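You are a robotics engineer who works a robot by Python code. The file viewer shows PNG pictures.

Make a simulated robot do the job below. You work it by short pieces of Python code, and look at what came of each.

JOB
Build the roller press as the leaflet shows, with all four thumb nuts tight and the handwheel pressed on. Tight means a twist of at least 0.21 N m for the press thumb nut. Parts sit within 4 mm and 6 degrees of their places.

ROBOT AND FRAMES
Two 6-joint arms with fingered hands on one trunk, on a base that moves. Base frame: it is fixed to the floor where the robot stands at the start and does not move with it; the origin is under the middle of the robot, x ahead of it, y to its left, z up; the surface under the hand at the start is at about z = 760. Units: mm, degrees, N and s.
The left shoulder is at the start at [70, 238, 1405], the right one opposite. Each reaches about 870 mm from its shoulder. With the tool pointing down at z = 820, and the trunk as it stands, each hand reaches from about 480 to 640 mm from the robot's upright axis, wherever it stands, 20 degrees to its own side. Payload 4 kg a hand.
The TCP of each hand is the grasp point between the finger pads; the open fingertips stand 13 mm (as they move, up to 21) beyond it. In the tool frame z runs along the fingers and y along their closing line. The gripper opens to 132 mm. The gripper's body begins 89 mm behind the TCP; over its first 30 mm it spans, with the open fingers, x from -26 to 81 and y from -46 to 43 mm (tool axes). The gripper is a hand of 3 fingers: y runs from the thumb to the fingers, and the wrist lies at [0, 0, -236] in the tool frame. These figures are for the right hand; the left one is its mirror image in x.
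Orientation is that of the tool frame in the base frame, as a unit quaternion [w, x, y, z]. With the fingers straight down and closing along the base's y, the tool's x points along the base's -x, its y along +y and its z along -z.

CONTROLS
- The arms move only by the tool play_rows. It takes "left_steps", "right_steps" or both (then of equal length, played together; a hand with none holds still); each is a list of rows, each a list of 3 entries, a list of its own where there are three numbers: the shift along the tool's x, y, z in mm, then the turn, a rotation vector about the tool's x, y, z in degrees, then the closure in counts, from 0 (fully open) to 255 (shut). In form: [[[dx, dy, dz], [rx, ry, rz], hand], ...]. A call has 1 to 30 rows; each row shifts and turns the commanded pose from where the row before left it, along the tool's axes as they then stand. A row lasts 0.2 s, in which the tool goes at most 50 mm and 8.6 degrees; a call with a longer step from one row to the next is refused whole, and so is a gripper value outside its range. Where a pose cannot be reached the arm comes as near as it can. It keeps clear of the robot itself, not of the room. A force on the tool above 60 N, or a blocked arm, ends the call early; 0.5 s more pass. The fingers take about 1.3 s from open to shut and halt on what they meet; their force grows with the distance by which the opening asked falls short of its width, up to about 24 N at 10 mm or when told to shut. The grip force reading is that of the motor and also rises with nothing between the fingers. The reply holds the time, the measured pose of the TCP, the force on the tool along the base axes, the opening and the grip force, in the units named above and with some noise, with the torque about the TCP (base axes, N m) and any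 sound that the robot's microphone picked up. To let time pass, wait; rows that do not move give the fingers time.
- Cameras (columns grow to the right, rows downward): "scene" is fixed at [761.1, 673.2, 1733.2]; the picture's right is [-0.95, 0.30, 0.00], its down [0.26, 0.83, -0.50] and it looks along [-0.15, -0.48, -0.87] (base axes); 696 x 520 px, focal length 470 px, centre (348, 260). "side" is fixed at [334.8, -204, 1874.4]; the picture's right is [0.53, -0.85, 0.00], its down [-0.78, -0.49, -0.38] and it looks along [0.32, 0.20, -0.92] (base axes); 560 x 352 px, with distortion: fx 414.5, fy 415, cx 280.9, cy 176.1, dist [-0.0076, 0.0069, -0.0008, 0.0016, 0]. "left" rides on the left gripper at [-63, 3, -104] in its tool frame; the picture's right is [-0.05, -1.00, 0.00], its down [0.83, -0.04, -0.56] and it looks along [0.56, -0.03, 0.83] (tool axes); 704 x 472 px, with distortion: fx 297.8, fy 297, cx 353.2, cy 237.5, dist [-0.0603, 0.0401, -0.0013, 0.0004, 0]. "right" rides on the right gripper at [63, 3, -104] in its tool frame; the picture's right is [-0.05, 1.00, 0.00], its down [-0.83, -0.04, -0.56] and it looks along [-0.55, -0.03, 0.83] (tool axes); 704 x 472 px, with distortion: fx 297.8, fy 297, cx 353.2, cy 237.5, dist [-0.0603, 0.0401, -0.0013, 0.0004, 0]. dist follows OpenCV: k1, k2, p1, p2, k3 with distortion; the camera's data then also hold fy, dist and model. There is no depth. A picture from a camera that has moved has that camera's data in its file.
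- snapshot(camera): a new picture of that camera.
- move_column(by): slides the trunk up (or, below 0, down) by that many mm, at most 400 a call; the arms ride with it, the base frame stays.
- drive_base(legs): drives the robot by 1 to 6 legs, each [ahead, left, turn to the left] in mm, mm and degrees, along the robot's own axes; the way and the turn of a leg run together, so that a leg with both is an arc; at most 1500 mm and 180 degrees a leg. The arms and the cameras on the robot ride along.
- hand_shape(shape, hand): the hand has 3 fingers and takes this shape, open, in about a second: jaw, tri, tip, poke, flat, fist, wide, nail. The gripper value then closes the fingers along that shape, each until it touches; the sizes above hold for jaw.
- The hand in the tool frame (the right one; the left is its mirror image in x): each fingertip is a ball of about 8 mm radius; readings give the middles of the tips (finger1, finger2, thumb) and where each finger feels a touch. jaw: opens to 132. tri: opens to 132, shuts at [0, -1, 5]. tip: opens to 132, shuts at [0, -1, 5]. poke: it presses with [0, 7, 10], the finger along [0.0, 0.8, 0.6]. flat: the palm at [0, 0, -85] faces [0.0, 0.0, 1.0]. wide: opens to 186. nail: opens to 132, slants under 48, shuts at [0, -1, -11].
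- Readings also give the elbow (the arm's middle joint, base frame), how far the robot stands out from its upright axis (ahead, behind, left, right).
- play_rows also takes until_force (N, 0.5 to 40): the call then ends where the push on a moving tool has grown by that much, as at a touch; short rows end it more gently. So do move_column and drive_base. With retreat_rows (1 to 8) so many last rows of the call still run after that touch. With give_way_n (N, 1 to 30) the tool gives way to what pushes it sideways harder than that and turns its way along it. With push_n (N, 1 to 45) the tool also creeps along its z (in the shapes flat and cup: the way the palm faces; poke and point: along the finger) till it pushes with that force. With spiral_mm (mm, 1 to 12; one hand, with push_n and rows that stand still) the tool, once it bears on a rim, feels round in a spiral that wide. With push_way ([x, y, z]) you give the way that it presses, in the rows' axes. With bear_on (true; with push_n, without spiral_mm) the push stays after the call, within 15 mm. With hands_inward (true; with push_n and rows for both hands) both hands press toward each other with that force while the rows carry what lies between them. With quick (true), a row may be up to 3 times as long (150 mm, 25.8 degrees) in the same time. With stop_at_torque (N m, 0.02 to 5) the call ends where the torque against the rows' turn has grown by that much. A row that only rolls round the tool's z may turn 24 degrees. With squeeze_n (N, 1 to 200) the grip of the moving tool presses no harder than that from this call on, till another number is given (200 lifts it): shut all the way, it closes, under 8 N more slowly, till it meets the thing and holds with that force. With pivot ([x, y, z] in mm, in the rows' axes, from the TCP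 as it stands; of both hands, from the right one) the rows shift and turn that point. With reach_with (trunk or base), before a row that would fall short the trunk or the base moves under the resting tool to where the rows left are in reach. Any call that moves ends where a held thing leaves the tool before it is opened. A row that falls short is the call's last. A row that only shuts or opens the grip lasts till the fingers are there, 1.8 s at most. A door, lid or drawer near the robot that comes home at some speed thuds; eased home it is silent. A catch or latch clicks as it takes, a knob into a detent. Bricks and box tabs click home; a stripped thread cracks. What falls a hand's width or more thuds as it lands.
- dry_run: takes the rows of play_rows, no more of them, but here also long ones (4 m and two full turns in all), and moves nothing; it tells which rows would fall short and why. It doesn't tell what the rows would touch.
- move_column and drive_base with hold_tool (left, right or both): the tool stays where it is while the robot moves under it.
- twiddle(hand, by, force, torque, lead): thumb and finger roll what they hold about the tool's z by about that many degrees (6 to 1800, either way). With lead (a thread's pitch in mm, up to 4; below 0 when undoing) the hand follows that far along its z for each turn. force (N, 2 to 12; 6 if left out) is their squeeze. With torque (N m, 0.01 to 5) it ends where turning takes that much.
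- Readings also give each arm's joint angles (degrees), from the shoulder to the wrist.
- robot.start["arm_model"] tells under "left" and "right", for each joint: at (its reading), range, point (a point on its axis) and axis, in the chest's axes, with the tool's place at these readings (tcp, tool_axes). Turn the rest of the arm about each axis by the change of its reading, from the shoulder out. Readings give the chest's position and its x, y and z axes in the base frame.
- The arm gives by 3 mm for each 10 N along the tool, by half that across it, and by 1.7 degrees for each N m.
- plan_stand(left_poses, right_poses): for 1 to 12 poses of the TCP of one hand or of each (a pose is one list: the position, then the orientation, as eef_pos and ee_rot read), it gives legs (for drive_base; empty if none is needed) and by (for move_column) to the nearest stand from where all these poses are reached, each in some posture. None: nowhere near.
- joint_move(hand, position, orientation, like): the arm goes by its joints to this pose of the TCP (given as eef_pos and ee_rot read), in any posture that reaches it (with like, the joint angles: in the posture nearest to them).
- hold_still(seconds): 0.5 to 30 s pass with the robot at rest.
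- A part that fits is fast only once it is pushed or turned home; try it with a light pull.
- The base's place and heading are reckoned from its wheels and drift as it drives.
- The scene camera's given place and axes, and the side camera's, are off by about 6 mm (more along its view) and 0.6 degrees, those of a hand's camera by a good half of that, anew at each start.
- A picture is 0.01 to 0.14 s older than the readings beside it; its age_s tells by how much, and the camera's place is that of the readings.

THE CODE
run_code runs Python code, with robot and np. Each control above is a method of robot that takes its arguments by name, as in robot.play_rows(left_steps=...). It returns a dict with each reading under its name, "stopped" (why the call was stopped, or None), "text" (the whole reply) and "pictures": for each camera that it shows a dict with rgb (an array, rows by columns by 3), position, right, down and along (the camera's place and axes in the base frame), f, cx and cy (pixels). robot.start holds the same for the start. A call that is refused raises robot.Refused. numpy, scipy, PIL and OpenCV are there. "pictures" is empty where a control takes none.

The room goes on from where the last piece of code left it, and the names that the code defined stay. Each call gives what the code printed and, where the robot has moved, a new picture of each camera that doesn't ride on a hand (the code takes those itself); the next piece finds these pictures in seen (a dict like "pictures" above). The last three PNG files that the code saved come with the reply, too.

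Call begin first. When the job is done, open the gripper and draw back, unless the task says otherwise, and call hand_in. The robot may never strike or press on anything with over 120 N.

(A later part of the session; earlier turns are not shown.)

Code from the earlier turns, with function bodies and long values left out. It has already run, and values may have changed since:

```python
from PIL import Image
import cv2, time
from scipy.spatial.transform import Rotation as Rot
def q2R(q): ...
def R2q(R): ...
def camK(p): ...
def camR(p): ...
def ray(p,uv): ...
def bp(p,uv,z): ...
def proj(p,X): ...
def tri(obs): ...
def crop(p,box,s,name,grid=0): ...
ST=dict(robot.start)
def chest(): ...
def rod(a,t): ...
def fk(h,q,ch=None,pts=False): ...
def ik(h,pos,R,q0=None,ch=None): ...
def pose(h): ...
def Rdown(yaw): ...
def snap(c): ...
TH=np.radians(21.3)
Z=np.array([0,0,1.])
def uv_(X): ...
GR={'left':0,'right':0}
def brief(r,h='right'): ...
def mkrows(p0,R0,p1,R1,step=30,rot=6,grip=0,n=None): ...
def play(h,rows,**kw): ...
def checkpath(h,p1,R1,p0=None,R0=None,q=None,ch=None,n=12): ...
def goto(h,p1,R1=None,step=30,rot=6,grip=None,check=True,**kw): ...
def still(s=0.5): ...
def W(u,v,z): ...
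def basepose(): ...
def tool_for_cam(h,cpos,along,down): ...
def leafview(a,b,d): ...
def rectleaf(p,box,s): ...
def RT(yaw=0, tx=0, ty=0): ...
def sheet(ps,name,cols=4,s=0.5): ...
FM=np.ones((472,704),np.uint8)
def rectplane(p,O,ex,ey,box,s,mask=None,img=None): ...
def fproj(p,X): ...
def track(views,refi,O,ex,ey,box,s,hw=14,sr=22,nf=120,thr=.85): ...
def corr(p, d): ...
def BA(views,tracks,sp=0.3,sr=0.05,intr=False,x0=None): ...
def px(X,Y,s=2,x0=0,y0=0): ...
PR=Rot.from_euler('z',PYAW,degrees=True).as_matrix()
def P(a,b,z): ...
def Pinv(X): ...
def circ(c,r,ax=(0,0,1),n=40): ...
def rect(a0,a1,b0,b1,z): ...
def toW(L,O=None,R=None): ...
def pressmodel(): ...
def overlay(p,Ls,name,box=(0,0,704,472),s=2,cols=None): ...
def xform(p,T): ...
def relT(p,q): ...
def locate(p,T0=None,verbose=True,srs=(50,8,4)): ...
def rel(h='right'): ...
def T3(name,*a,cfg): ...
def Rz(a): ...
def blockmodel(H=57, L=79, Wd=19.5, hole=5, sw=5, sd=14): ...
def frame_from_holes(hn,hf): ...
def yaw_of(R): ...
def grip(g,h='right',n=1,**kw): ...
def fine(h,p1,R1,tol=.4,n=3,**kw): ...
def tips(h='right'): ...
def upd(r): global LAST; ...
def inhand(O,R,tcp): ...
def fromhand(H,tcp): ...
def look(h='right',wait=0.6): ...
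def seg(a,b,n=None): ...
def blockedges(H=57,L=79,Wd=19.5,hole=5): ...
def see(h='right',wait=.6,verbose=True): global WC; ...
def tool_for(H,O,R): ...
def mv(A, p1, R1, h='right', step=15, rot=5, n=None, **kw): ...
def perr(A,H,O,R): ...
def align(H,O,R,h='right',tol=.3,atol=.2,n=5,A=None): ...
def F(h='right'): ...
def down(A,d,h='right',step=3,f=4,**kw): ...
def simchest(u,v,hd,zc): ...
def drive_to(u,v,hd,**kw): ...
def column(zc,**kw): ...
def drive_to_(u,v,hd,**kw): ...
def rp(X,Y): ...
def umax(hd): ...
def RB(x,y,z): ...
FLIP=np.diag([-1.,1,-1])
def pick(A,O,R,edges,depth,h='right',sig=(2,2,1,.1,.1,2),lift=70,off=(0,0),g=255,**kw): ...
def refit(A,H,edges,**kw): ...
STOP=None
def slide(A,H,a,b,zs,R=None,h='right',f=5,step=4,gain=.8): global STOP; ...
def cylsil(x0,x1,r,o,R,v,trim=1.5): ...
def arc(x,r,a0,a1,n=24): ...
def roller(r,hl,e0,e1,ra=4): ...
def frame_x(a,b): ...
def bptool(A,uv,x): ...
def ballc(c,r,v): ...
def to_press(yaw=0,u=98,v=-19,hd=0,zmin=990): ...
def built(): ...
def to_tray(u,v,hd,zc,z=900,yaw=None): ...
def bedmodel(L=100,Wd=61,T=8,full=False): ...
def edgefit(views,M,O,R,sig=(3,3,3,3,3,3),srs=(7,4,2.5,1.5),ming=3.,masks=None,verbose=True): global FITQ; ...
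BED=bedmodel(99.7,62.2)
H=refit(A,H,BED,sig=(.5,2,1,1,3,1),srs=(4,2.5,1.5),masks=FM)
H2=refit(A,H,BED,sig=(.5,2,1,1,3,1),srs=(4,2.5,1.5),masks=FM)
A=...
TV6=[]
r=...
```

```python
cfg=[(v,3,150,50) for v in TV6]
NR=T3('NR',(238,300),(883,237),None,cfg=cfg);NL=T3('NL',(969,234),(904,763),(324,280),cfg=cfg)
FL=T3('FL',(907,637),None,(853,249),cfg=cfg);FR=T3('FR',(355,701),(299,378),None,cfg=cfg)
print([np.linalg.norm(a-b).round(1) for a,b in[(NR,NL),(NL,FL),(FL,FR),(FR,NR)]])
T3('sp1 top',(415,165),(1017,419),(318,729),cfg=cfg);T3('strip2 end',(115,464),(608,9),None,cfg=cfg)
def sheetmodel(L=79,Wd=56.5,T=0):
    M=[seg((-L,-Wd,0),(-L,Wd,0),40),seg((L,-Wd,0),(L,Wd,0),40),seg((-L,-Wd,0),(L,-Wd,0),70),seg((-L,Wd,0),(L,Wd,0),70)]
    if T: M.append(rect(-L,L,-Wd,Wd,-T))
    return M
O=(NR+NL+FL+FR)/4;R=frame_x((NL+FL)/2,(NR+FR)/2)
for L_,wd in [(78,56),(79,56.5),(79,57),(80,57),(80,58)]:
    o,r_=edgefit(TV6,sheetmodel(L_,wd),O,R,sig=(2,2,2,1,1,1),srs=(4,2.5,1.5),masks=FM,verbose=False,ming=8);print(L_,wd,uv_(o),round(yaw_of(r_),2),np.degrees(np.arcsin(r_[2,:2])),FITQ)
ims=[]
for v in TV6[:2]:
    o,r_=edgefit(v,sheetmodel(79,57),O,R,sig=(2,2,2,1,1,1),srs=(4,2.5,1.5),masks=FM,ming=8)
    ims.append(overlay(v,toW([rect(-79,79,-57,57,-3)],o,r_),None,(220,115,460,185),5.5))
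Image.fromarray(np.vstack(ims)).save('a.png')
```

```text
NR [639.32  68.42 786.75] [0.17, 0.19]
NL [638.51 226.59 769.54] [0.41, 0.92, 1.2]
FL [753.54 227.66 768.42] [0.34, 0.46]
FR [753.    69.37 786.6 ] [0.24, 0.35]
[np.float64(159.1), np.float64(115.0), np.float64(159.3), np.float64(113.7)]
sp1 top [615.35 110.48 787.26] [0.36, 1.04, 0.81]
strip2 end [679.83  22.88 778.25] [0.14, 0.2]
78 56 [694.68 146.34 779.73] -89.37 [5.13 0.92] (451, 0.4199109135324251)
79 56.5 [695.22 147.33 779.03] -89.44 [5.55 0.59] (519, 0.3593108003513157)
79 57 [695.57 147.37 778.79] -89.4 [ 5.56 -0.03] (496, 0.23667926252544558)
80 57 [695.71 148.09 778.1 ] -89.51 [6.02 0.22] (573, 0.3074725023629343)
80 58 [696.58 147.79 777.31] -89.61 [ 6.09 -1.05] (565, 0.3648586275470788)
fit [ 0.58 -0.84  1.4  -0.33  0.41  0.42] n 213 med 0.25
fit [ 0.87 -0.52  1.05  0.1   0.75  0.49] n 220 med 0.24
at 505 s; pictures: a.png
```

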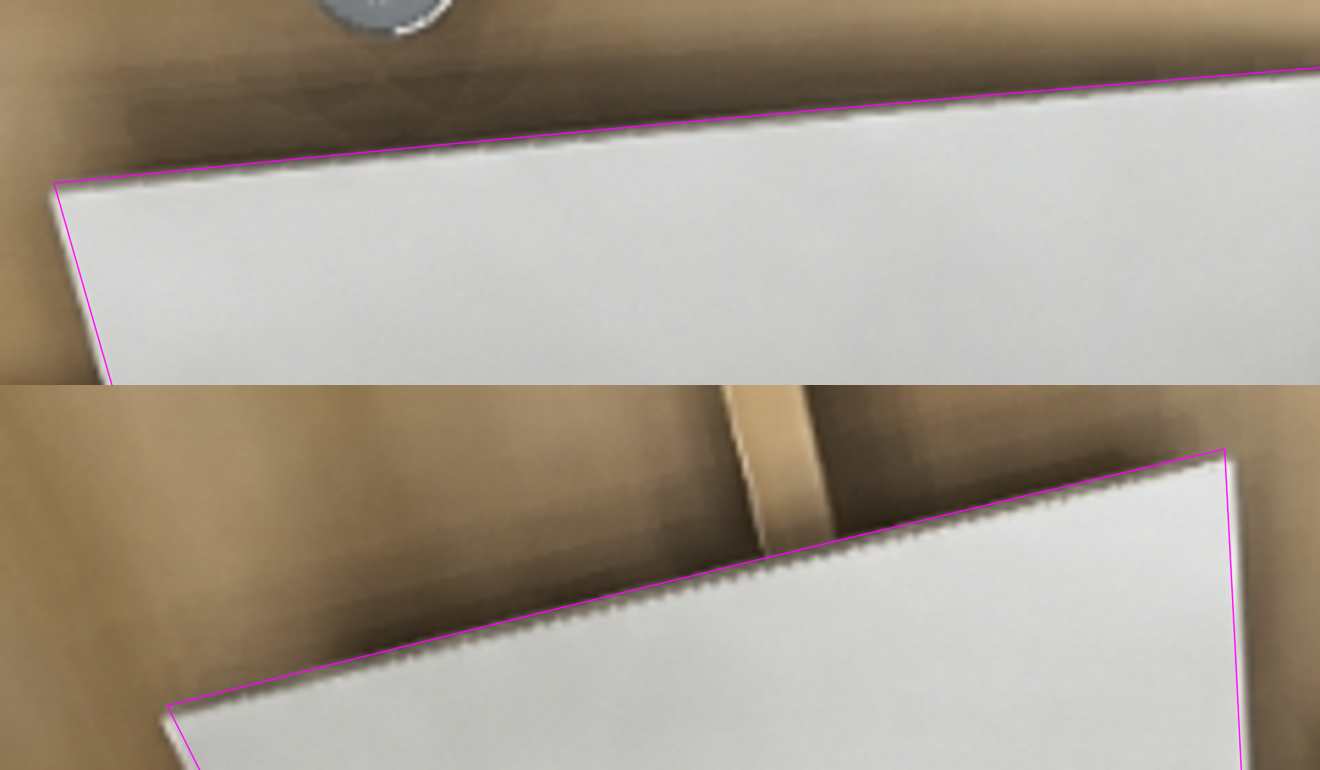

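```python
SH=sheetmodel(79.2,57)
O,R=edgefit(TV6,SH,O,R,sig=(2,2,2,1,1,1),srs=(4,2.5,1.5),masks=FM,ming=8)
R=frame_x(O,O+R[:,0])
def gp(O,R,hgt): return O+R[:,0]*3+R[:,2]*hgt, R@FLIP@Rot.from_euler('x',-0.7,degrees=True).as_matrix()
r=grip(10,n=2)
r=goto('right',*gp(O,R,30));A=look();tips()
for hgt in (14,6,3.4):
    O,R=edgefit(A,SH,O,R,sig=(1.5,2,2,.1,.2,1),srs=(5,3,1.5),masks=FM,ming=8);print(A['tcp'][1].T@(O-A['tcp'][0]))
    r=mv(A,*gp(O,R,hgt),step=2.5,until_force=3);A=look();tips()
    if r['stopped']: brief(r);break
O,R=edgefit(A,SH,O,R,sig=(1.5,2,2,.1,.2,1),srs=(5,3,1.5),masks=FM,ming=8);print(A['tcp'][1].T@(O-A['tcp'][0]),F())
p,Rt=A['tcp'];print([R.T@(p+Rt@np.array(t)-O) for t in ST['right_fingertips']])
overlay(A,toW(sheetmodel(79.2,57,3),O,R),'a.png',s=1.4)
```

```text
fit [ 0.58 -0.51  0.75  0.09  0.7   0.51] n 502 med 0.22
128.6 0.0 [[11.9, 72.8, 5.5], [-12.5, 71.9, 4.3], [0.4, -72.9, 4.9]] {}
fit [ 0.57  1.1  -0.21 -0.   -0.25 -0.07] n 173 med 0.23
[ 3.75  0.48 31.28]
128.6 0.1 [[11.9, 72.8, 5.5], [-12.5, 71.9, 4.3], [0.4, -72.9, 4.9]] {}
fit [-0.22  0.57  1.15 -0.   -0.03 -0.07] n 172 med 0.23
[ 3.47  0.72 12.55]
128.6 0.1 [[11.9, 72.8, 5.5], [-12.5, 71.9, 4.3], [0.4, -72.9, 4.9]] {}
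fit [-0.15 -0.42 -1.3  -0.01  0.06  0.07] n 171 med 0.24
[3.8  0.29 5.7 ]
128.6 0.1 [[11.9, 72.8, 5.5], [-12.5, 71.9, 4.3], [0.4, -72.9, 4.9]] {}
fit [-0.84  0.82 -0.05 -0.   -0.1  -0.03] n 172 med 0.24
[ 3.24 -0.43  3.94] [ 0.22 -0.07 -0.09]
[array([-8.66, 73.24, -1.01]), array([15.74, 72.33,  0.25]), array([  2.84, -72.46,  -1.52])]
at 513 s; pictures: scene, side, a.png
```

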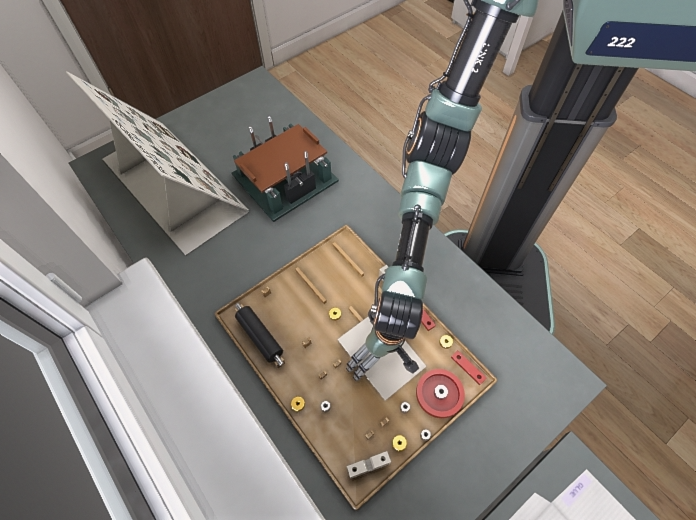

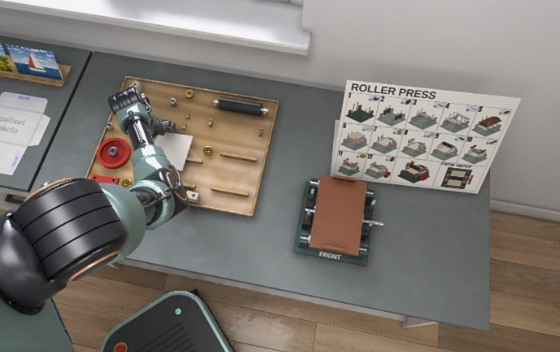

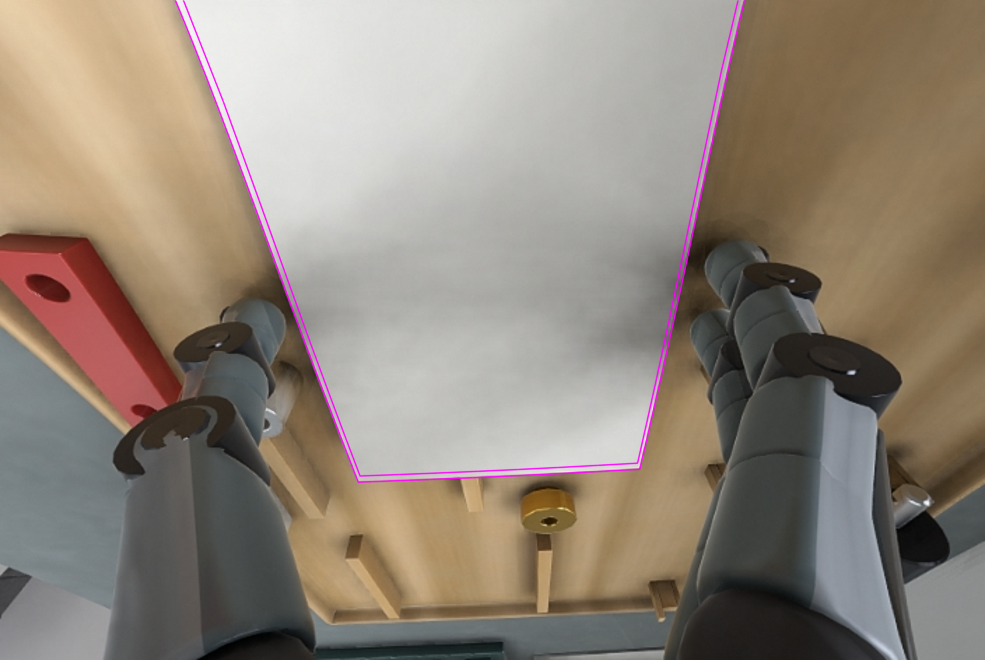

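```python
r=play('right',[[[0,0,.8],[0,0,0],10]],until_force=3);tips()
r=grip(255,n=3,squeeze_n=12);tips();print(F())
A=look();H=inhand(O,R,A['tcp']);H=refit(A,H,SH,sig=(1,2,1,1,1,1),srs=(4,2.5,1.5),masks=FM,ming=8)
p,Rt=A['tcp'];r=mv(A,p+Z*15,Rt,step=2);A=look();tips();print(F())
H=refit(A,H,SH,sig=(.5,2,1,1,3,1),srs=(6,4,2.5,1.5),masks=FM,ming=8)
overlay(A,toW(sheetmodel(79.2,57,3),*fromhand(H,A['tcp'])),'a.png',s=1.3)
```

```text
128.6 0.2 [[11.9, 72.8, 5.5], [-12.5, 71.9, 4.3], [0.4, -72.9, 4.9]] {}
109.5 12.3 [[11.3, 62.0, 5.4], [-11.9, 61.0, 4.6], [-0.6, -64.9, 4.9]] {'right_touch': [[11.8, 55.6, 6.3], [-11.0, 55.4, 5.1], [0.0, -58.4, 3.5]]}
[0.19 0.1  0.18]
fit [ 0.16  0.03 -0.22  0.31  0.07 -0.13] n 161 med 0.24
  H [ 3.28 -1.16  3.07] [0.17 0.17 0.12]
108.6 11.5 [[11.9, 62.1, 5.0], [-11.2, 60.2, 5.3], [-0.6, -64.9, 4.9]] {'right_touch': [[12.3, 55.9, 4.4], [-12.4, 55.5, 5.0], [0.3, -58.4, 3.5]]}
[ 0.16  0.35 -0.23]
fit [ 0.08 -0.06 -0.04  0.1   0.62  0.01] n 159 med 0.24
  H [ 3.2  -1.23  3.11] [0.07 0.79 0.12]
at 518 s; pictures: scene, side, a.png
```

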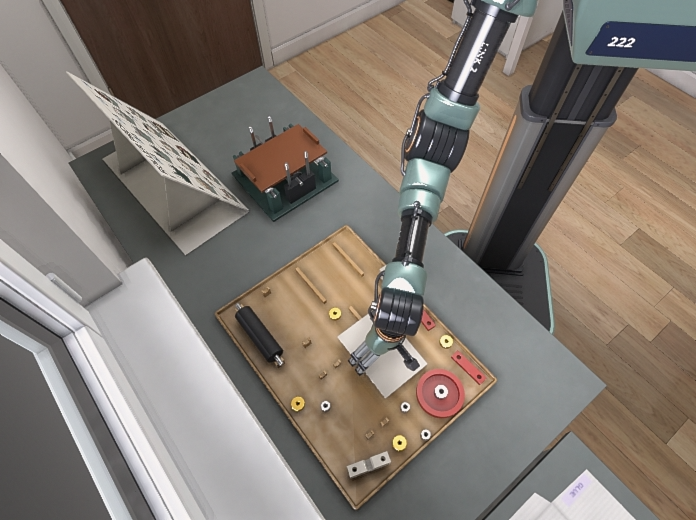

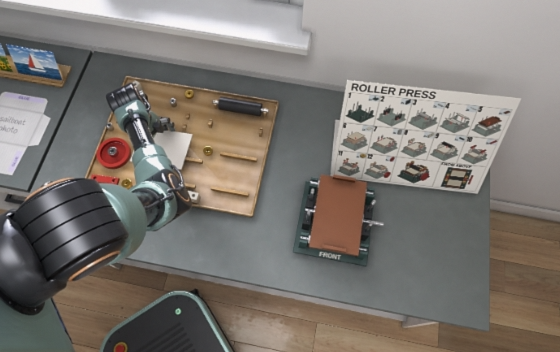

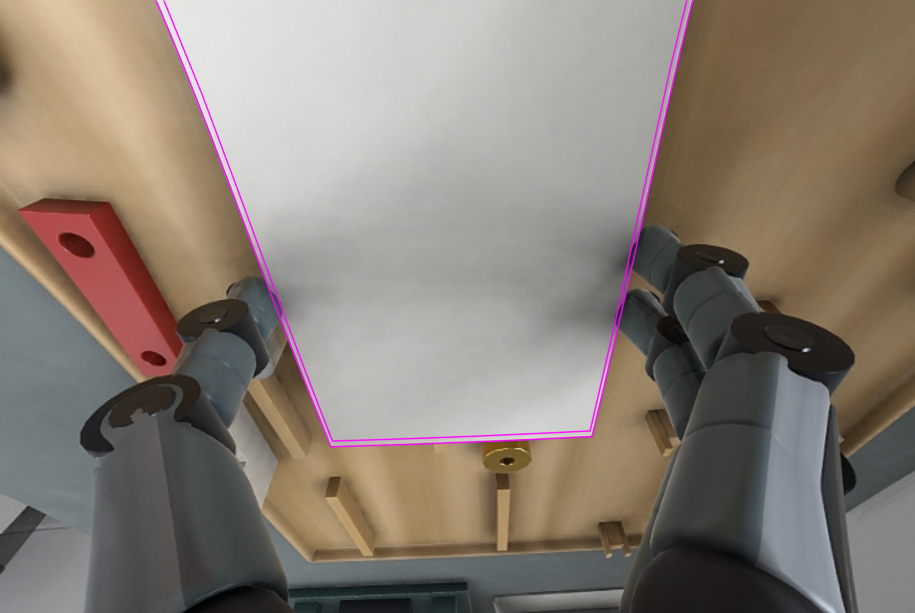

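```python
r=mv(A,A['tcp'][0]+Z*100,RT(-89),step=10);brief(r)
to_press(yaw=0)
A=see();H=refit(A,H,SH,sig=(.5,2,1,1,3,1),srs=(6,4,2.5,1.5),masks=FM,ming=8)
r=mv(A,*tool_for(H,P(0,0,165),PR),step=10);A=see()
A=slide(A,H,0,0,[152,125,100],f=3,step=3,gain=.7)
H=refit(A,H,SH,sig=(.5,2,1,1,3,1),srs=(4,2.5,1.5),masks=FM,ming=8)
if not STOP: A=slide(A,H,0,0,[90],f=2,step=2,gain=.7)
overlay(A,toW(bedmodel(99.7,62.2,full=True),P(0,0,75.5),PR)+toW(sheetmodel(79.2,57,3),*fromhand(H,A['tcp'])),'a.png',s=1.6)
```

```text
t=520.4 stop=None p=[596.7 388.8 896.2] uvz=[697.17 145.49 896.2 ] F=[-0.2, 0.0, -0.6] T=[-0.03, 0.0, 0.02] w=108.6 g=11.7
   right_touch [[12.0, 56.3, 6.0], [-10.7, 56.1, 4.6], [-0.2, -59.5, 4.2]]
base [ 94.75 -13.54   0.  ] -1.0 None
t=529.5 stop=None p=[ 678.1 -174.   987.8] uvz=[ 568.57 -408.43  987.8 ] F=[0.2, -0.5, -0.4] T=[-0.04, -0.01, -0.02] w=108.5 g=12.5
   right_touch [[11.3, 56.1, 6.1], [-12.1, 55.6, 4.3], [0.4, -59.6, 3.9]]
[12.6, 24.2, 0.0, 88.3, 24.2, -100.9, -91.1]
locate n 70 med 0.05 shift at tcp [-1.84 -4.58 -0.6 ] rot [-0.02  0.04 -0.37]
fit [ 0.02 -0.29 -0.03 -0.04 -1.23 -0.02] n 150 med 0.22
  H [ 3.18 -1.51  3.14] [ 0.11 -0.45  0.14]
locate n 65 med 0.05 shift at tcp [-0.84 -2.48 -0.35] rot [-0.    0.09 -0.45]
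z 152  F [ 0.2   0.02 -0.04] err [-0.28 -0.36  0.19] [ 0.23  0.21 -0.05]
z 125  F [ 0.11 -0.29 -0.37] err [ 0.28 -0.29 -0.77] [-0.11 -0.11 -0.08]
z 100  F [ 0.2  -0.18 -0.53] err [-0.31 -0.42  0.9 ] [-0.12 -0.12 -0.08]
fit [ 0.2  -0.02  0.01  0.01  0.07  0.03] n 150 med 0.23
  H [ 2.98 -1.53  3.13] [ 0.1  -0.38  0.1 ]
z 90  F [ 0.06  0.04 -0.29] err [-0.66 -0.15  0.72] [-0.15  0.04  0.42]
at 543 s; pictures: scene, side, a.png
```

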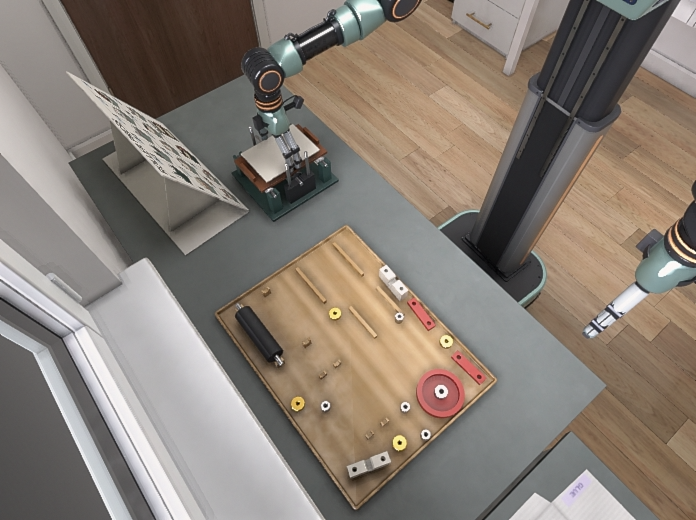

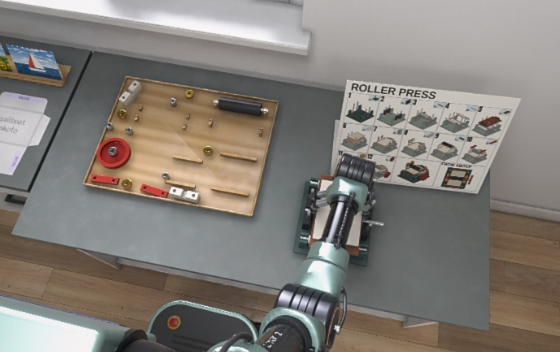

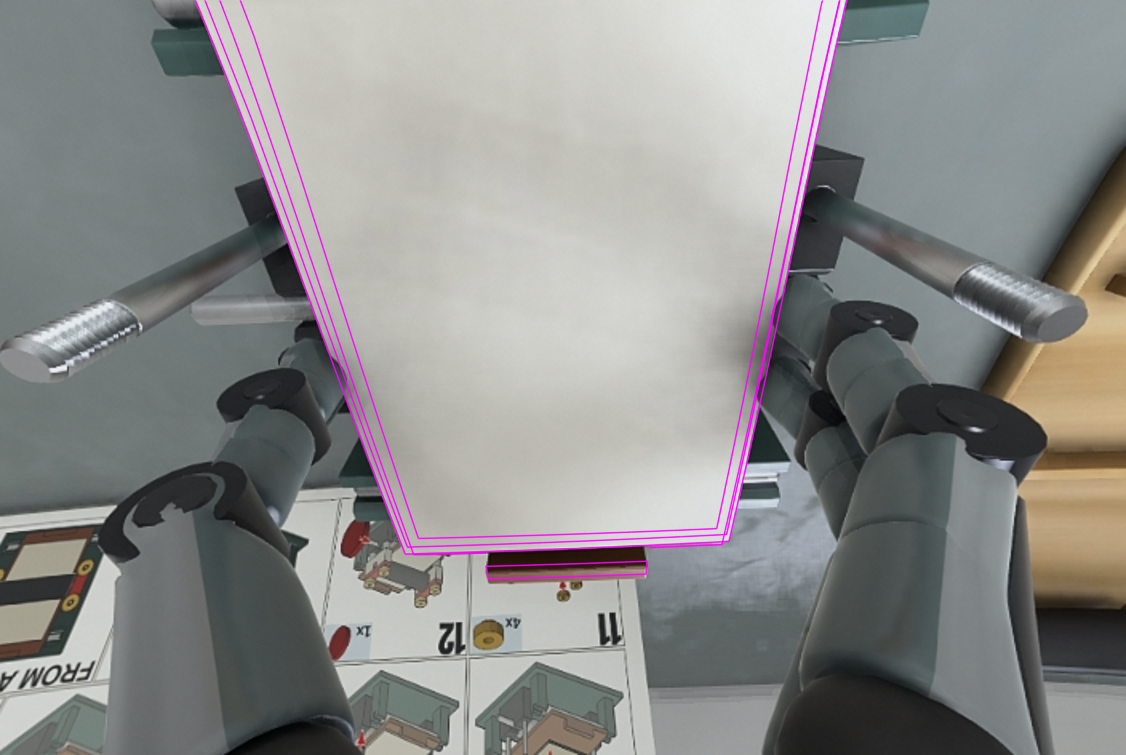

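```python
A=slide(A,H,0,0,[86.3],f=1.8,step=1,gain=.6);tips()
r=grip(20,n=3);tips()
A=see();print(Pinv(A['tcp'][0]))
r=mv(A,P(1,0.5,110),A['tcp'][1],step=4,until_force=3);brief(r);A=see();print(Pinv(A['tcp'][0]))
if not r['stopped']:
    r=mv(A,P(0,0,160),A['tcp'][1],step=5,until_force=3);brief(r)
if not r['stopped']:
    r=goto('right',P(-40,0,215),RT(0));A=see()
    o,r_=edgefit(A,BED,P(0,0,75.5),PR,sig=(3,2,1,.1,.1,1),srs=(3,1.5),masks=FM);print('bed',Pinv(o),yaw_of(r_))
    o,r_=edgefit(A,SH,P(0,0,78.5),PR,sig=(3,2,1,.1,.1,1),srs=(5,3,1.5),masks=FM,ming=8);print('sheet',Pinv(o),yaw_of(r_))
    overlay(A,toW(bedmodel(99.7,62.2,full=True),P(0,0,75.5),PR)+toW(SH,P(0,0,78.5),PR),'a.png',(130,0,580,330),2.2)
```

```text
z 86.3  F [ 0.39 -0.37 -0.24] err [0.25 0.13 0.09] [-0.18  0.13 -0.08]
108.5 12.2 [[12.1, 61.5, 6.0], [-11.2, 60.2, 5.3], [-0.5, -65.8, 4.2]] {'right_touch': [[12.1, 55.7, 5.9], [-12.2, 55.4, 4.8], [-0.5, -59.2, 4.0]]}
121.9 0.1 [[12.0, 67.8, 6.8], [-11.7, 69.8, 4.8], [0.1, -70.3, 3.8]] {}
locate n 29 med 0.04 shift at tcp [-1.77 -3.57 -0.05] rot [ 0.03  0.08 -0.32]
[ 3.17  1.58 89.59]
t=548.8 stop=None p=[ 687.9 -147.5  882.6] uvz=[ 587.33 -387.3   882.6 ] F=[0.0, 1.0, 0.5] T=[-0.02, -0.03, 0.01] w=121.9 g=0.0
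locate n 46 med 0.05 shift at tcp [-2.17 -5.01  0.81] rot [-0.03 -0.02 -0.39]
[  0.41   0.55 109.44]
t=552.0 stop=None p=[ 687.  -150.7  934.3] uvz=[ 585.33 -389.96  934.3 ] F=[-0.4, -0.1, 0.7] T=[0.0, 0.02, 0.03] w=121.9 g=0.1
locate n 98 med 0.04 shift at tcp [-1.54 -2.08 -0.55] rot [ 0.03 -0.07 -0.34]
fit [ 0.17 -0.49 -0.15 -0.    0.05  0.28] n 213 med 0.28
bed [ 0.17 -0.49 75.35] 0.7253664831272424
fit [-0.39  0.23  2.19 -0.   -0.04 -0.04] n 220 med 0.22
sheet [-0.39  0.23 80.69] 0.4071710853910062
at 554 s; pictures: scene, side, a.png
```

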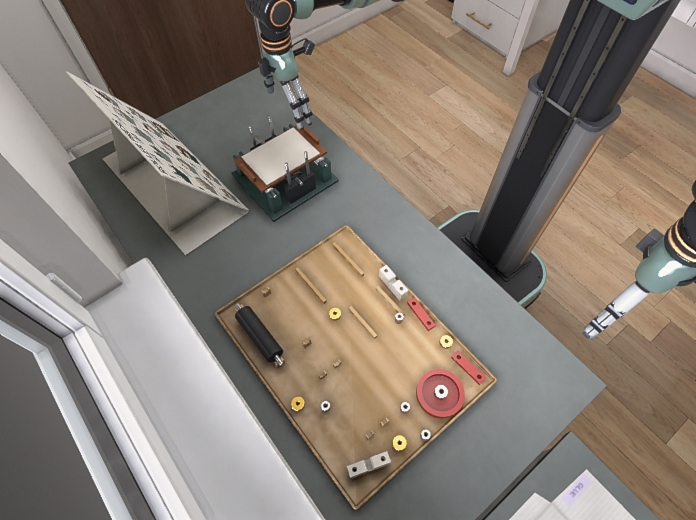

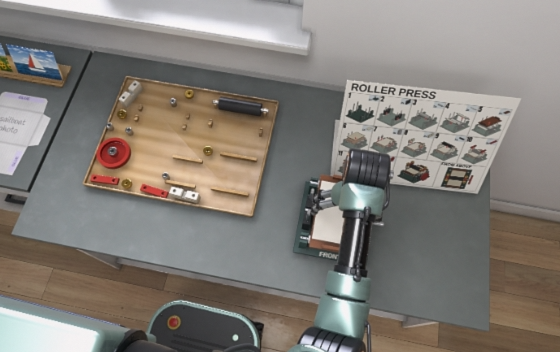

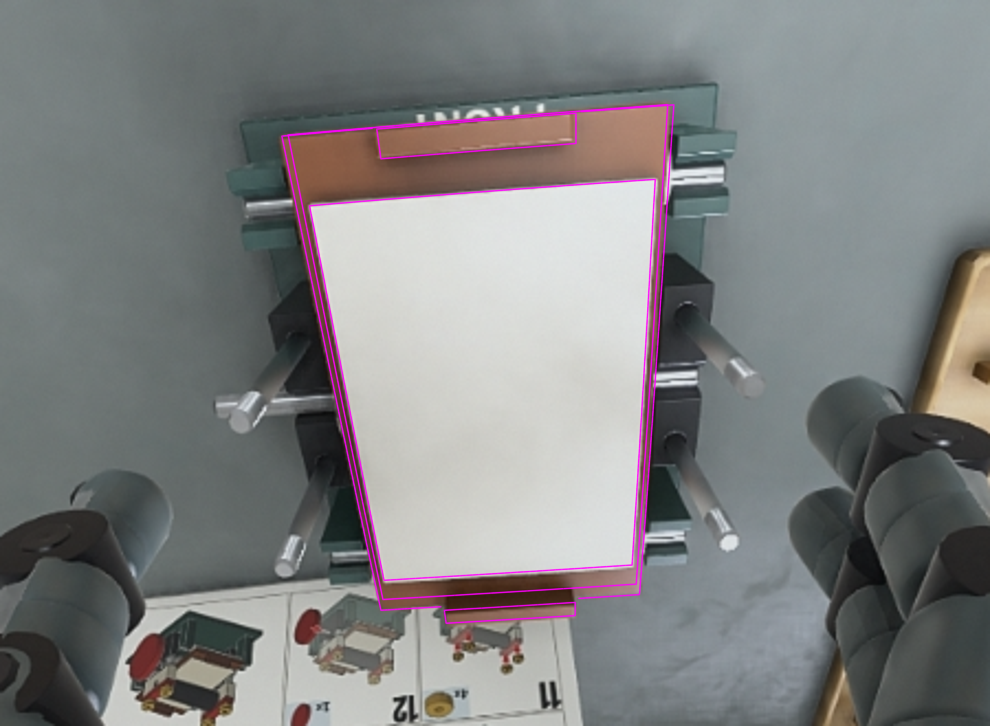

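```python
to_tray(98,70,52,1400,z=900,yaw=0)
ims=[]
for shp in ('tri','tip','nail'):
    r=upd(robot.hand_shape(shape=shp,hand='right'));GR['right']=0;print(shp,ST['right_width'],ST['right_fingertips'])
    for g in (170,205,255):
        r=grip(g,n=2);print('  ',g,ST['right_width'],ST['right_fingertips'],ST['right_grip_force'])
        if g==205: ims.append(look()['rgb'][100:400,130:600])
Image.fromarray(np.hstack(ims)).save('a.png')
```

```text
base [96.9  64.08  0.  ] 51.5 None
t=561.0 stop=None p=[574.4 442.8 918.2] uvz=[696.01 203.9  918.2 ] F=[-0.4, -0.5, 1.3] T=[0.01, 0.02, -0.02] w=121.7 g=0.0
[12.6, 23.7, 0.0, 88.3, 23.6, -100.7, -38.8]
tri 130.2 [[12.4, 74.2, 5.4], [-11.8, 73.9, 5.2], [0.6, -75.0, 4.4]]
   170 44.4 [[12.8, 30.3, 5.1], [-11.1, 30.2, 5.1], [-0.3, -30.6, 3.6]] 0.1
   205 26.3 [[12.0, 20.5, 4.7], [-11.2, 20.9, 5.1], [0.0, -21.6, 3.8]] 0.0
   255 0.1 [[12.0, 4.3, 3.7], [-12.3, 4.6, 4.0], [1.1, -2.0, 2.7]] 12.1
tip 131.9 [[11.8, 68.7, 7.6], [-12.0, 65.7, 8.7], [0.1, -70.6, 6.8]]
   170 44.4 [[11.8, 29.9, 5.1], [-11.0, 30.4, 4.8], [-0.5, -31.3, 4.0]] 0.1
   205 26.3 [[12.4, 19.6, 4.6], [-11.9, 21.1, 5.1], [-0.4, -22.2, 3.2]] 0.1
   255 0.0 [[11.5, 3.3, 5.1], [-12.2, 5.1, 4.0], [-0.4, -4.8, 3.1]] 12.1
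nail 131.7 [[11.7, 69.8, 7.3], [-12.3, 71.7, 6.8], [-0.4, -71.4, 6.1]]
   170 41.5 [[12.5, 29.3, -10.6], [-12.0, 29.0, -11.1], [-0.1, -31.0, -11.7]] 0.1
   205 25.4 [[11.9, 21.2, -10.9], [-12.0, 20.5, -9.6], [0.2, -21.7, -11.1]] 0.1
   255 0.0 [[11.3, 2.6, -12.5], [-11.9, 1.6, -11.6], [-0.1, -4.7, -14.5]] 12.0
at 583 s; pictures: scene, side, a.png
```

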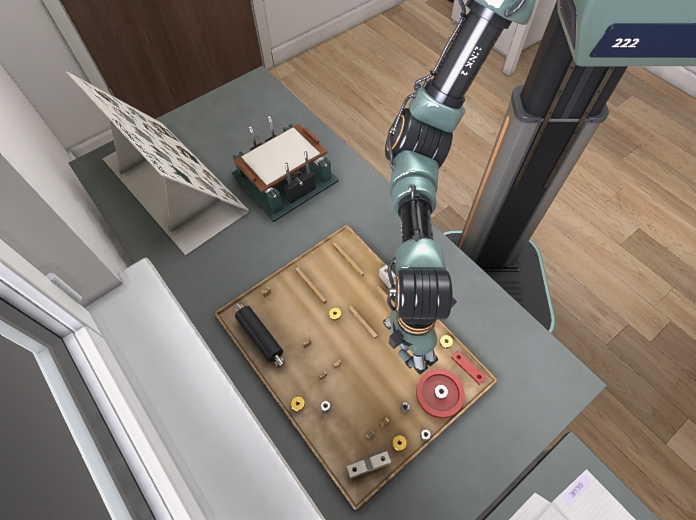

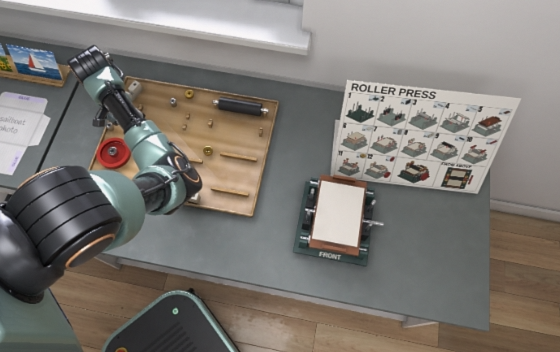

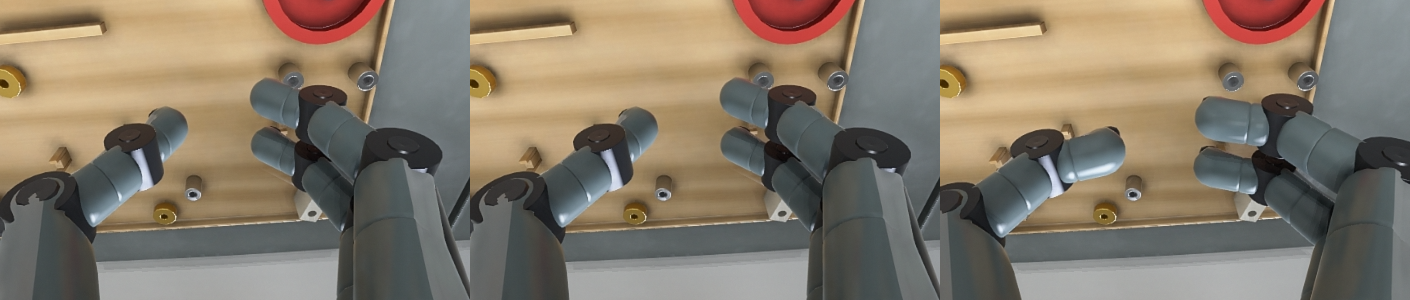

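```python
r=upd(robot.hand_shape(shape='jaw',hand='right'));GR['right']=0;r=grip(195,n=2)
def tube(r,h,ri=None,top=True):
    # vertical tube, origin top centre
    def M(o,R,v):
        c=R.T@(v['position']-o);d=np.hypot(c[0],c[1]);a=np.arctan2(c[1],c[0]);L=[circ((0,0,0),r,n=48)]
        if ri: L.append(circ((0,0,0),ri,n=24))
        if d>r*1.2:
            b=np.arccos(r/d)
            for s in(1,-1): L.append(seg((r*np.cos(a+s*b),r*np.sin(a+s*b),-1),(r*np.cos(a+s*b),r*np.sin(a+s*b),-h+1),10))
            t=np.linspace(a-b,a+b,20);L.append(np.c_[r*np.cos(t),r*np.sin(t),np.full(20,-h)])
        return L
    return M
SP=tube(9,20,4.7)
R=Rz(np.degrees(TH))
r=goto('right',W(760,255,830),RT(0));V1=look()
r=goto('right',W(733,259,815),RT(0));A=look()
O=W(733,259,787.3)
a=overlay(V1,toW(SP(O,R,V1),O,R),None,(290,40,430,180),4);b=overlay(A,toW(SP(O,R,A),O,R),None,(280,110,420,250),4)
Image.fromarray(np.hstack([a,b])).save('a.png')
```

```text
at 590 s; pictures: scene, side, a.png
```

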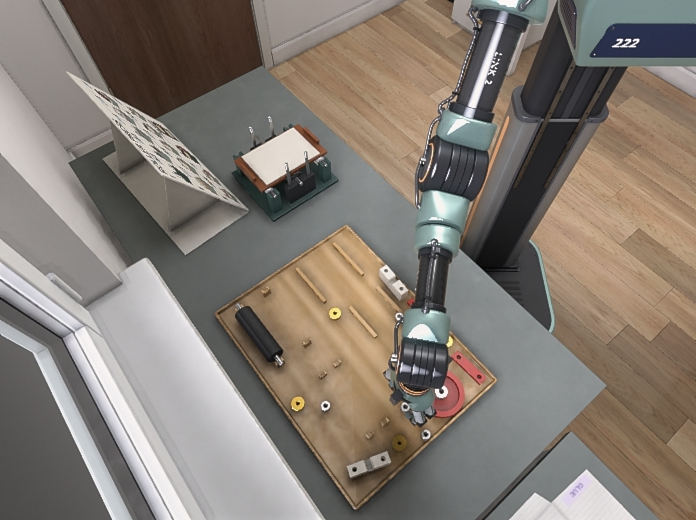

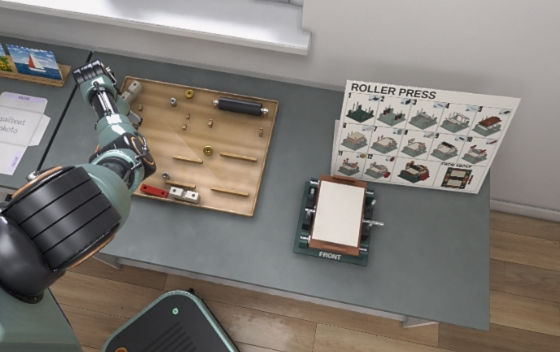

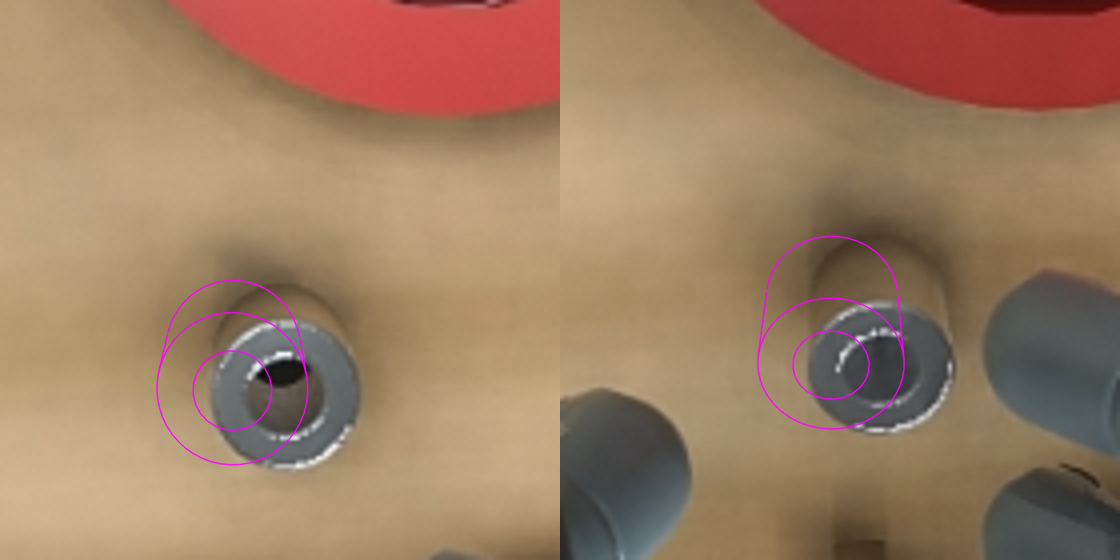

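```python
def coarse(A,M,O,R,rng=14,st=1.,masks=None):
    g=cv2.GaussianBlur(A['rgb'].astype(np.float32),(0,0),1.2)
    gx=cv2.Sobel(g,cv2.CV_32F,1,0)/8;gy=cv2.Sobel(g,cv2.CV_32F,0,1)/8
    L=M(O,R,A) if callable(M) else M;Xs=np.concatenate(L);Ns=[]
    for l in L:
        uv=fproj(A,O+l@R.T);t=np.gradient(uv,axis=0);t/=np.linalg.norm(t,axis=1)[:,None]+1e-9;Ns.append(np.c_[-t[:,1],t[:,0]])
    Ns=np.concatenate(Ns);best=(-1,None);Xw=O+Xs@R.T
    for dx in np.arange(-rng,rng+.1,st):
        for dy in np.arange(-rng,rng+.1,st):
            d=np.array([dx,dy,0]);uv=np.round(fproj(A,Xw+d)).astype(int);ok=(uv[:,0]>=0)&(uv[:,0]<704)&(uv[:,1]>=0)&(uv[:,1]<472);uv=uv[ok];N=Ns[ok]
            e=np.linalg.norm(gx[uv[:,1],uv[:,0]]*N[:,:1]+gy[uv[:,1],uv[:,0]]*N[:,1:],axis=1)
            s=np.sqrt(np.minimum(e,25)).sum()
            if s>best[0]: best=(s,d)
    print('coarse',uv_(best[1]));return O+best[1]
SP=tube(9,20,5)
def pickround(Og,M,yaw,depth,offy,hov=28,lift=90,rng=14,squeeze=12):
    R=Rz(np.degrees(TH)+yaw)
    r=goto('right',Og+Z*hov,R@FLIP,rot=8)
    if r['stopped']: raise Exception(r['stopped'])
    A=look();O=coarse(A,M,Og,R,rng);O,_=edgefit(A,M,O,R,sig=(2,2,.5,.01,.01,.01),srs=(3,1.5))
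    a=overlay(A,toW(M(O,R,A),O,R),None,(270,110,440,280),3)
    assert FITQ[1]<.6
    r=mv(A,O+R[:,1]*offy+Z*17,R@FLIP,step=6);A=look();O,_=edgefit(A,M,O,R,sig=(2,2,.5,.01,.01,.01),srs=(5,3,1.5))
    return A,O,R,a
A,O,R,a=pickround(W(733,262,787.3),SP,0,2.5,2)
A,H=pick(A,O,R,SP,2.5,off=(0,2),sig=(2,2,.5,.01,.01,.01),lift=90,squeeze_n=12)
H=refit(A,H,SP,sig=(2,3,.7,3,3,.01),srs=(6,3,1.5))
b=overlay(A,toW(SP(*fromhand(H,A['tcp']),A),*fromhand(H,A['tcp'])),None,(295,170,397,272),5)
Image.fromarray(np.hstack([a,b])).save('a.png')
```

```text
coarse [0.16 3.16 0.  ]
fit [ 0.24  0.3  -0.14  0.    0.   -0.  ] n 110 med 0.47
fit [-0.81 -0.46 -0.21 -0.    0.   -0.  ] n 103 med 0.6
fit [ 0.36 -0.24 -0.13 -0.    0.    0.  ] n 103 med 0.64
  before grip [0.11 0.15 6.47]
9.7 9.2 [[11.9, 11.9, 4.9], [-12.1, 11.3, 5.4], [-0.1, -12.6, 2.5]] {'right_touch': [[7.8, 7.2, 5.4], [-6.3, 6.8, 5.1], [-1.0, -5.7, 4.3]]}
  F [0.16 0.33 0.18]
  lifted F [ 0.   -0.16 -0.54] None
9.9 11.7 [[11.7, 10.8, 5.2], [-12.2, 9.7, 4.7], [-0.1, -12.6, 2.5]] {'right_touch': [[8.0, 7.3, 5.1], [-7.3, 6.3, 3.9], [-0.7, -5.6, 2.6]]}
fit [ 0.54 -0.68 -0.16 -1.    1.43  0.  ] n 38 med 0.37
  H [-0.87 -2.87 -3.62] [0.98 1.37 0.02]
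at 601 s; pictures: scene, side, a.png
```

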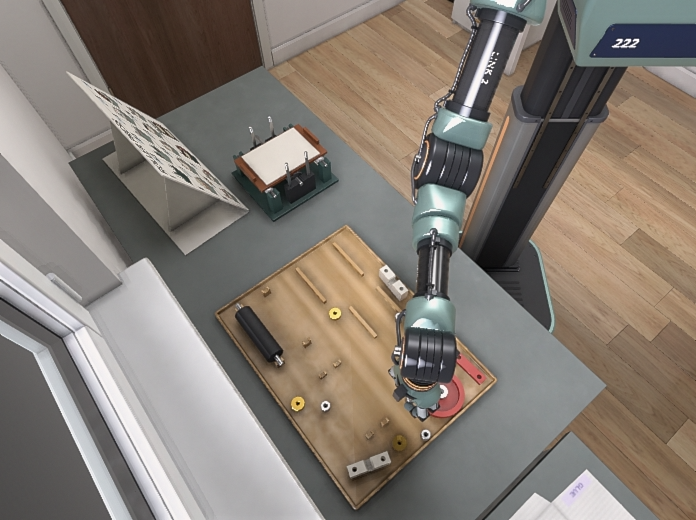

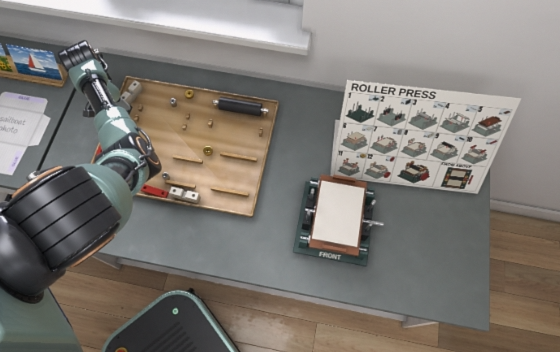

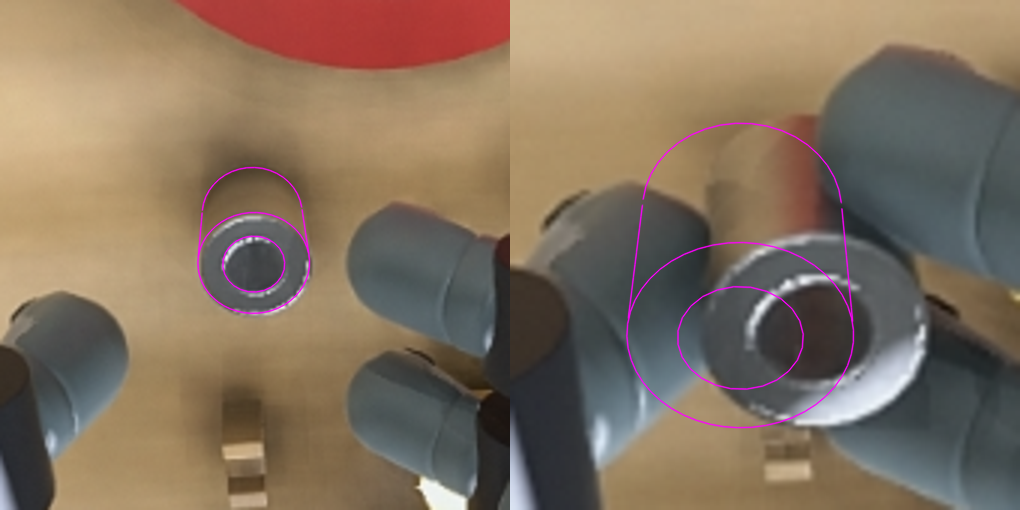

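```python
def tubeheld(r,h,ri):
    # top rings + the parts of the wall not hidden by fingertips
    def M(o,R,v):
        c=R.T@(v['position']-o);a=np.arctan2(c[1],c[0]);b=np.arccos(r/np.hypot(c[0],c[1]))
        t=np.linspace(a-b,a+b*.6,24)
        L=[circ((0,0,0),r,n=48),circ((0,0,0),ri,n=24),np.c_[r*np.cos(t),r*np.sin(t),np.full(24,-h)]]
        return L
    return M
SPH=tubeheld(9,20,5)
H=(np.array([0,3,-3.3]),FLIP.copy())
H=refit(A,H,SPH,sig=(2,2,.7,3,3,.01),srs=(5,3,1.5),ming=2)
overlay(A,toW(SP(*fromhand(H,A['tcp']),A),*fromhand(H,A['tcp'])),'a.png',(305,170,407,272),7)
```

```text
fit [ 0.43  0.03  0.61 -2.93  1.62 -0.  ] n 86 med 0.53
  H [-0.43  3.03 -3.91] [2.93 1.62 0.  ]
at 601 s; pictures: a.png
```

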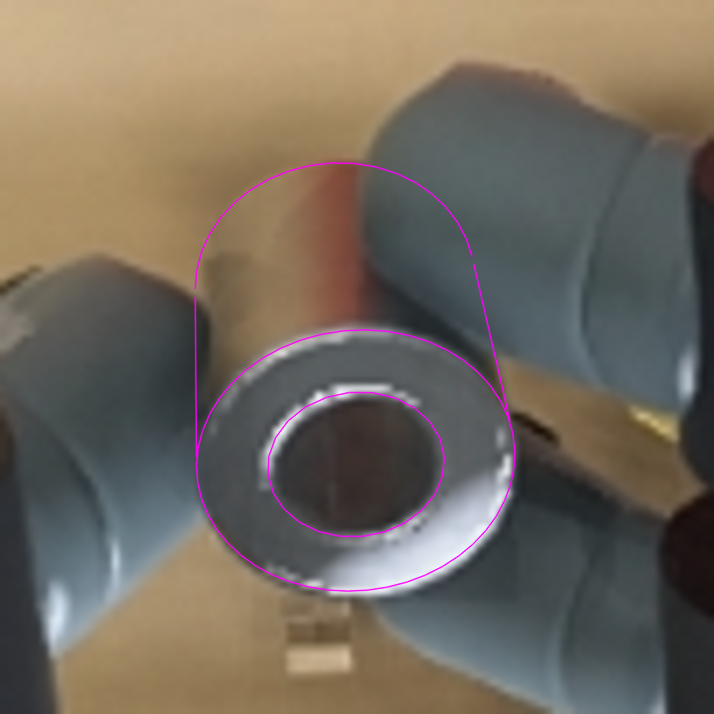

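```python
def holdfit(A,H,M,sig=(.4,1.5,1.5,3,2,.01),srs=(4,2.5,1.5),x0=-0.1):
    H=(np.array([x0,H[0][1],H[0][2]]),H[1]);return refit(A,H,M,sig=sig,srs=srs,ming=2)
to_press(yaw=0)
a_,b_=28,-77
A=see();r=mv(A,*tool_for(H,P(a_,b_,134.8+20+18),PR),step=20);A=see()
H=holdfit(A,H,SPH)
A=align(H,P(a_,b_,134.8+20+4),PR,A=A,tol=.5,atol=.4)
H=holdfit(A,H,SPH)
overlay(A,pressmodel()+toW(SP(*fromhand(H,A['tcp']),A),*fromhand(H,A['tcp'])),'a.png',(270,110,440,280),5)
```

```text
base [100.23 -16.     0.  ] 0.5 None
t=610.1 stop=None p=[ 685.3 -159.3  991.2] uvz=[ 580.62 -397.35  991.2 ] F=[-0.8, 0.1, 1.2] T=[-0.01, 0.0, 0.01] w=10.0 g=11.7
   right_touch [[7.7, 5.7, 4.1], [-7.1, 6.1, 4.4], [-0.6, -7.1, 2.3]]
[12.3, 24.4, 0.0, 89.3, 24.3, -101.6, -90.2]
locate n 122 med 0.05 shift at tcp [-2.25 -3.19 -0.33] rot [ 0.01  0.05 -0.51]
locate n 83 med 0.05 shift at tcp [-3.33 -4.58  0.86] rot [ 0.03  0.08 -0.45]
fit [ 0.09 -0.53  1.28 -0.45 -0.3  -0.  ] n 82 med 0.44
  H [-0.23  2.57 -5.21] [ 3.39  1.32 -0.01]
  err [-0.06 -1.66 14.76] [-0.21 -0.33 -0.27]
  err [-0.37 -0.53  0.45] [-0.23 -0.26  0.23]
  err [-0.14  0.29  0.46] [0.06 0.18 0.23]
fit [-0.1   0.45  0.53 -0.26  1.52  0.  ] n 84 med 0.4
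  H [-0.01  3.05 -5.72] [3.65 2.85 0.03]
at 616 s; pictures: scene, side, a.png
```

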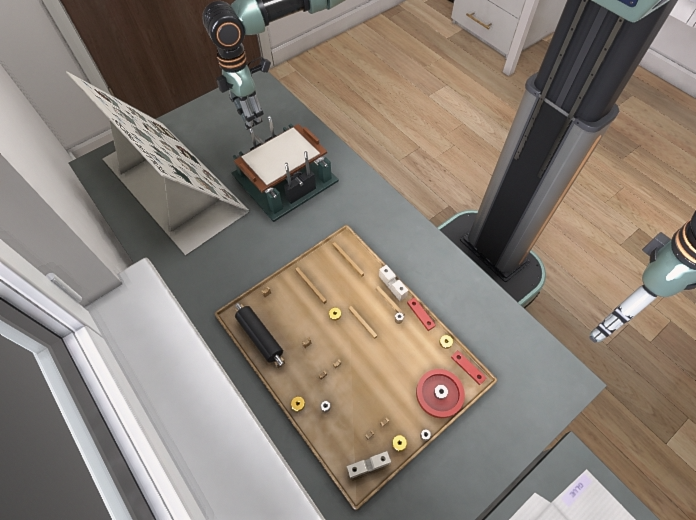

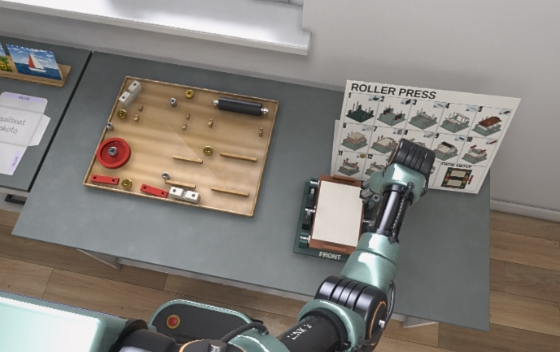

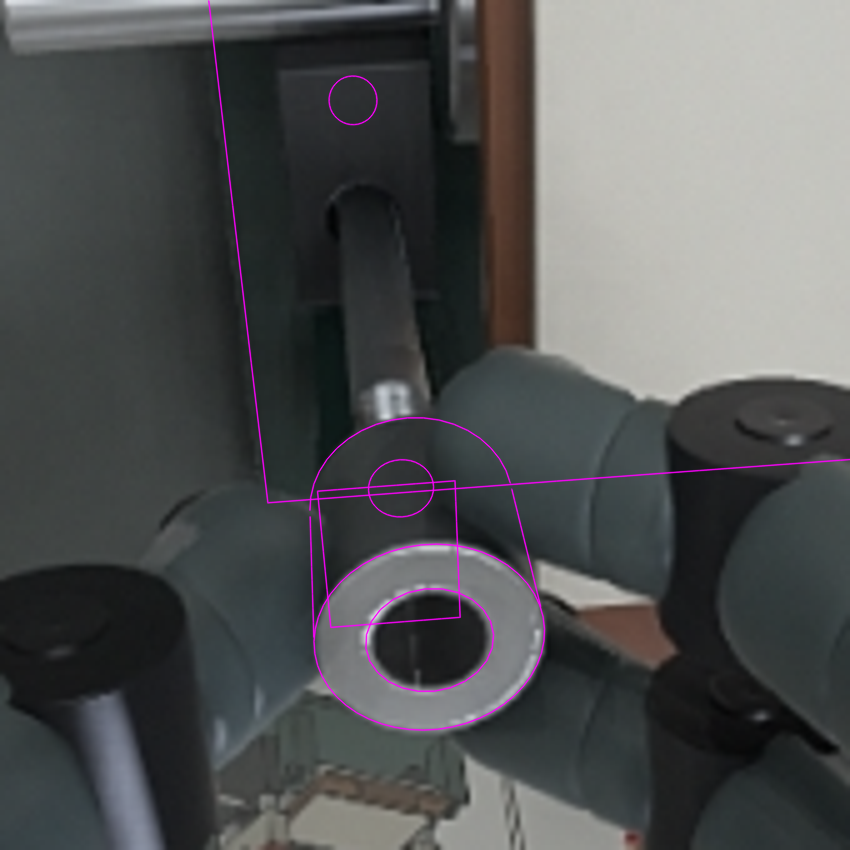

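```python
H=(np.array([-0.1,2.9,-5.]),Rot.from_euler('xy',[3.4,1.3],degrees=True).as_matrix()@FLIP)
A=slide(A,H,a_,b_,[158,148,138,128],f=3,step=2,gain=.7)
overlay(A,pressmodel()+toW(SP(*fromhand(H,A['tcp']),A),*fromhand(H,A['tcp'])),'a.png',(270,110,440,280),4)
```

```text
z 158  F [ 0.24 -0.04 -0.31] err [-0.55  0.69 -0.05] [ 0.04  0.23 -0.23]
z 148  F [ 0.01  0.41 -0.56] err [-0.59  0.83 -0.26] [-0.28 -0.14 -0.24]
z 138  F [-0.12 -0.48 -0.53] err [-0.03  0.57 -0.32] [ 0.2  -0.08  0.25]
z 128  F [-0.2   0.01 -0.6 ] err [ 0.24 -0.03 -0.12] [ 0.21 -0.07  0.26]
at 623 s; pictures: scene, side, a.png
```

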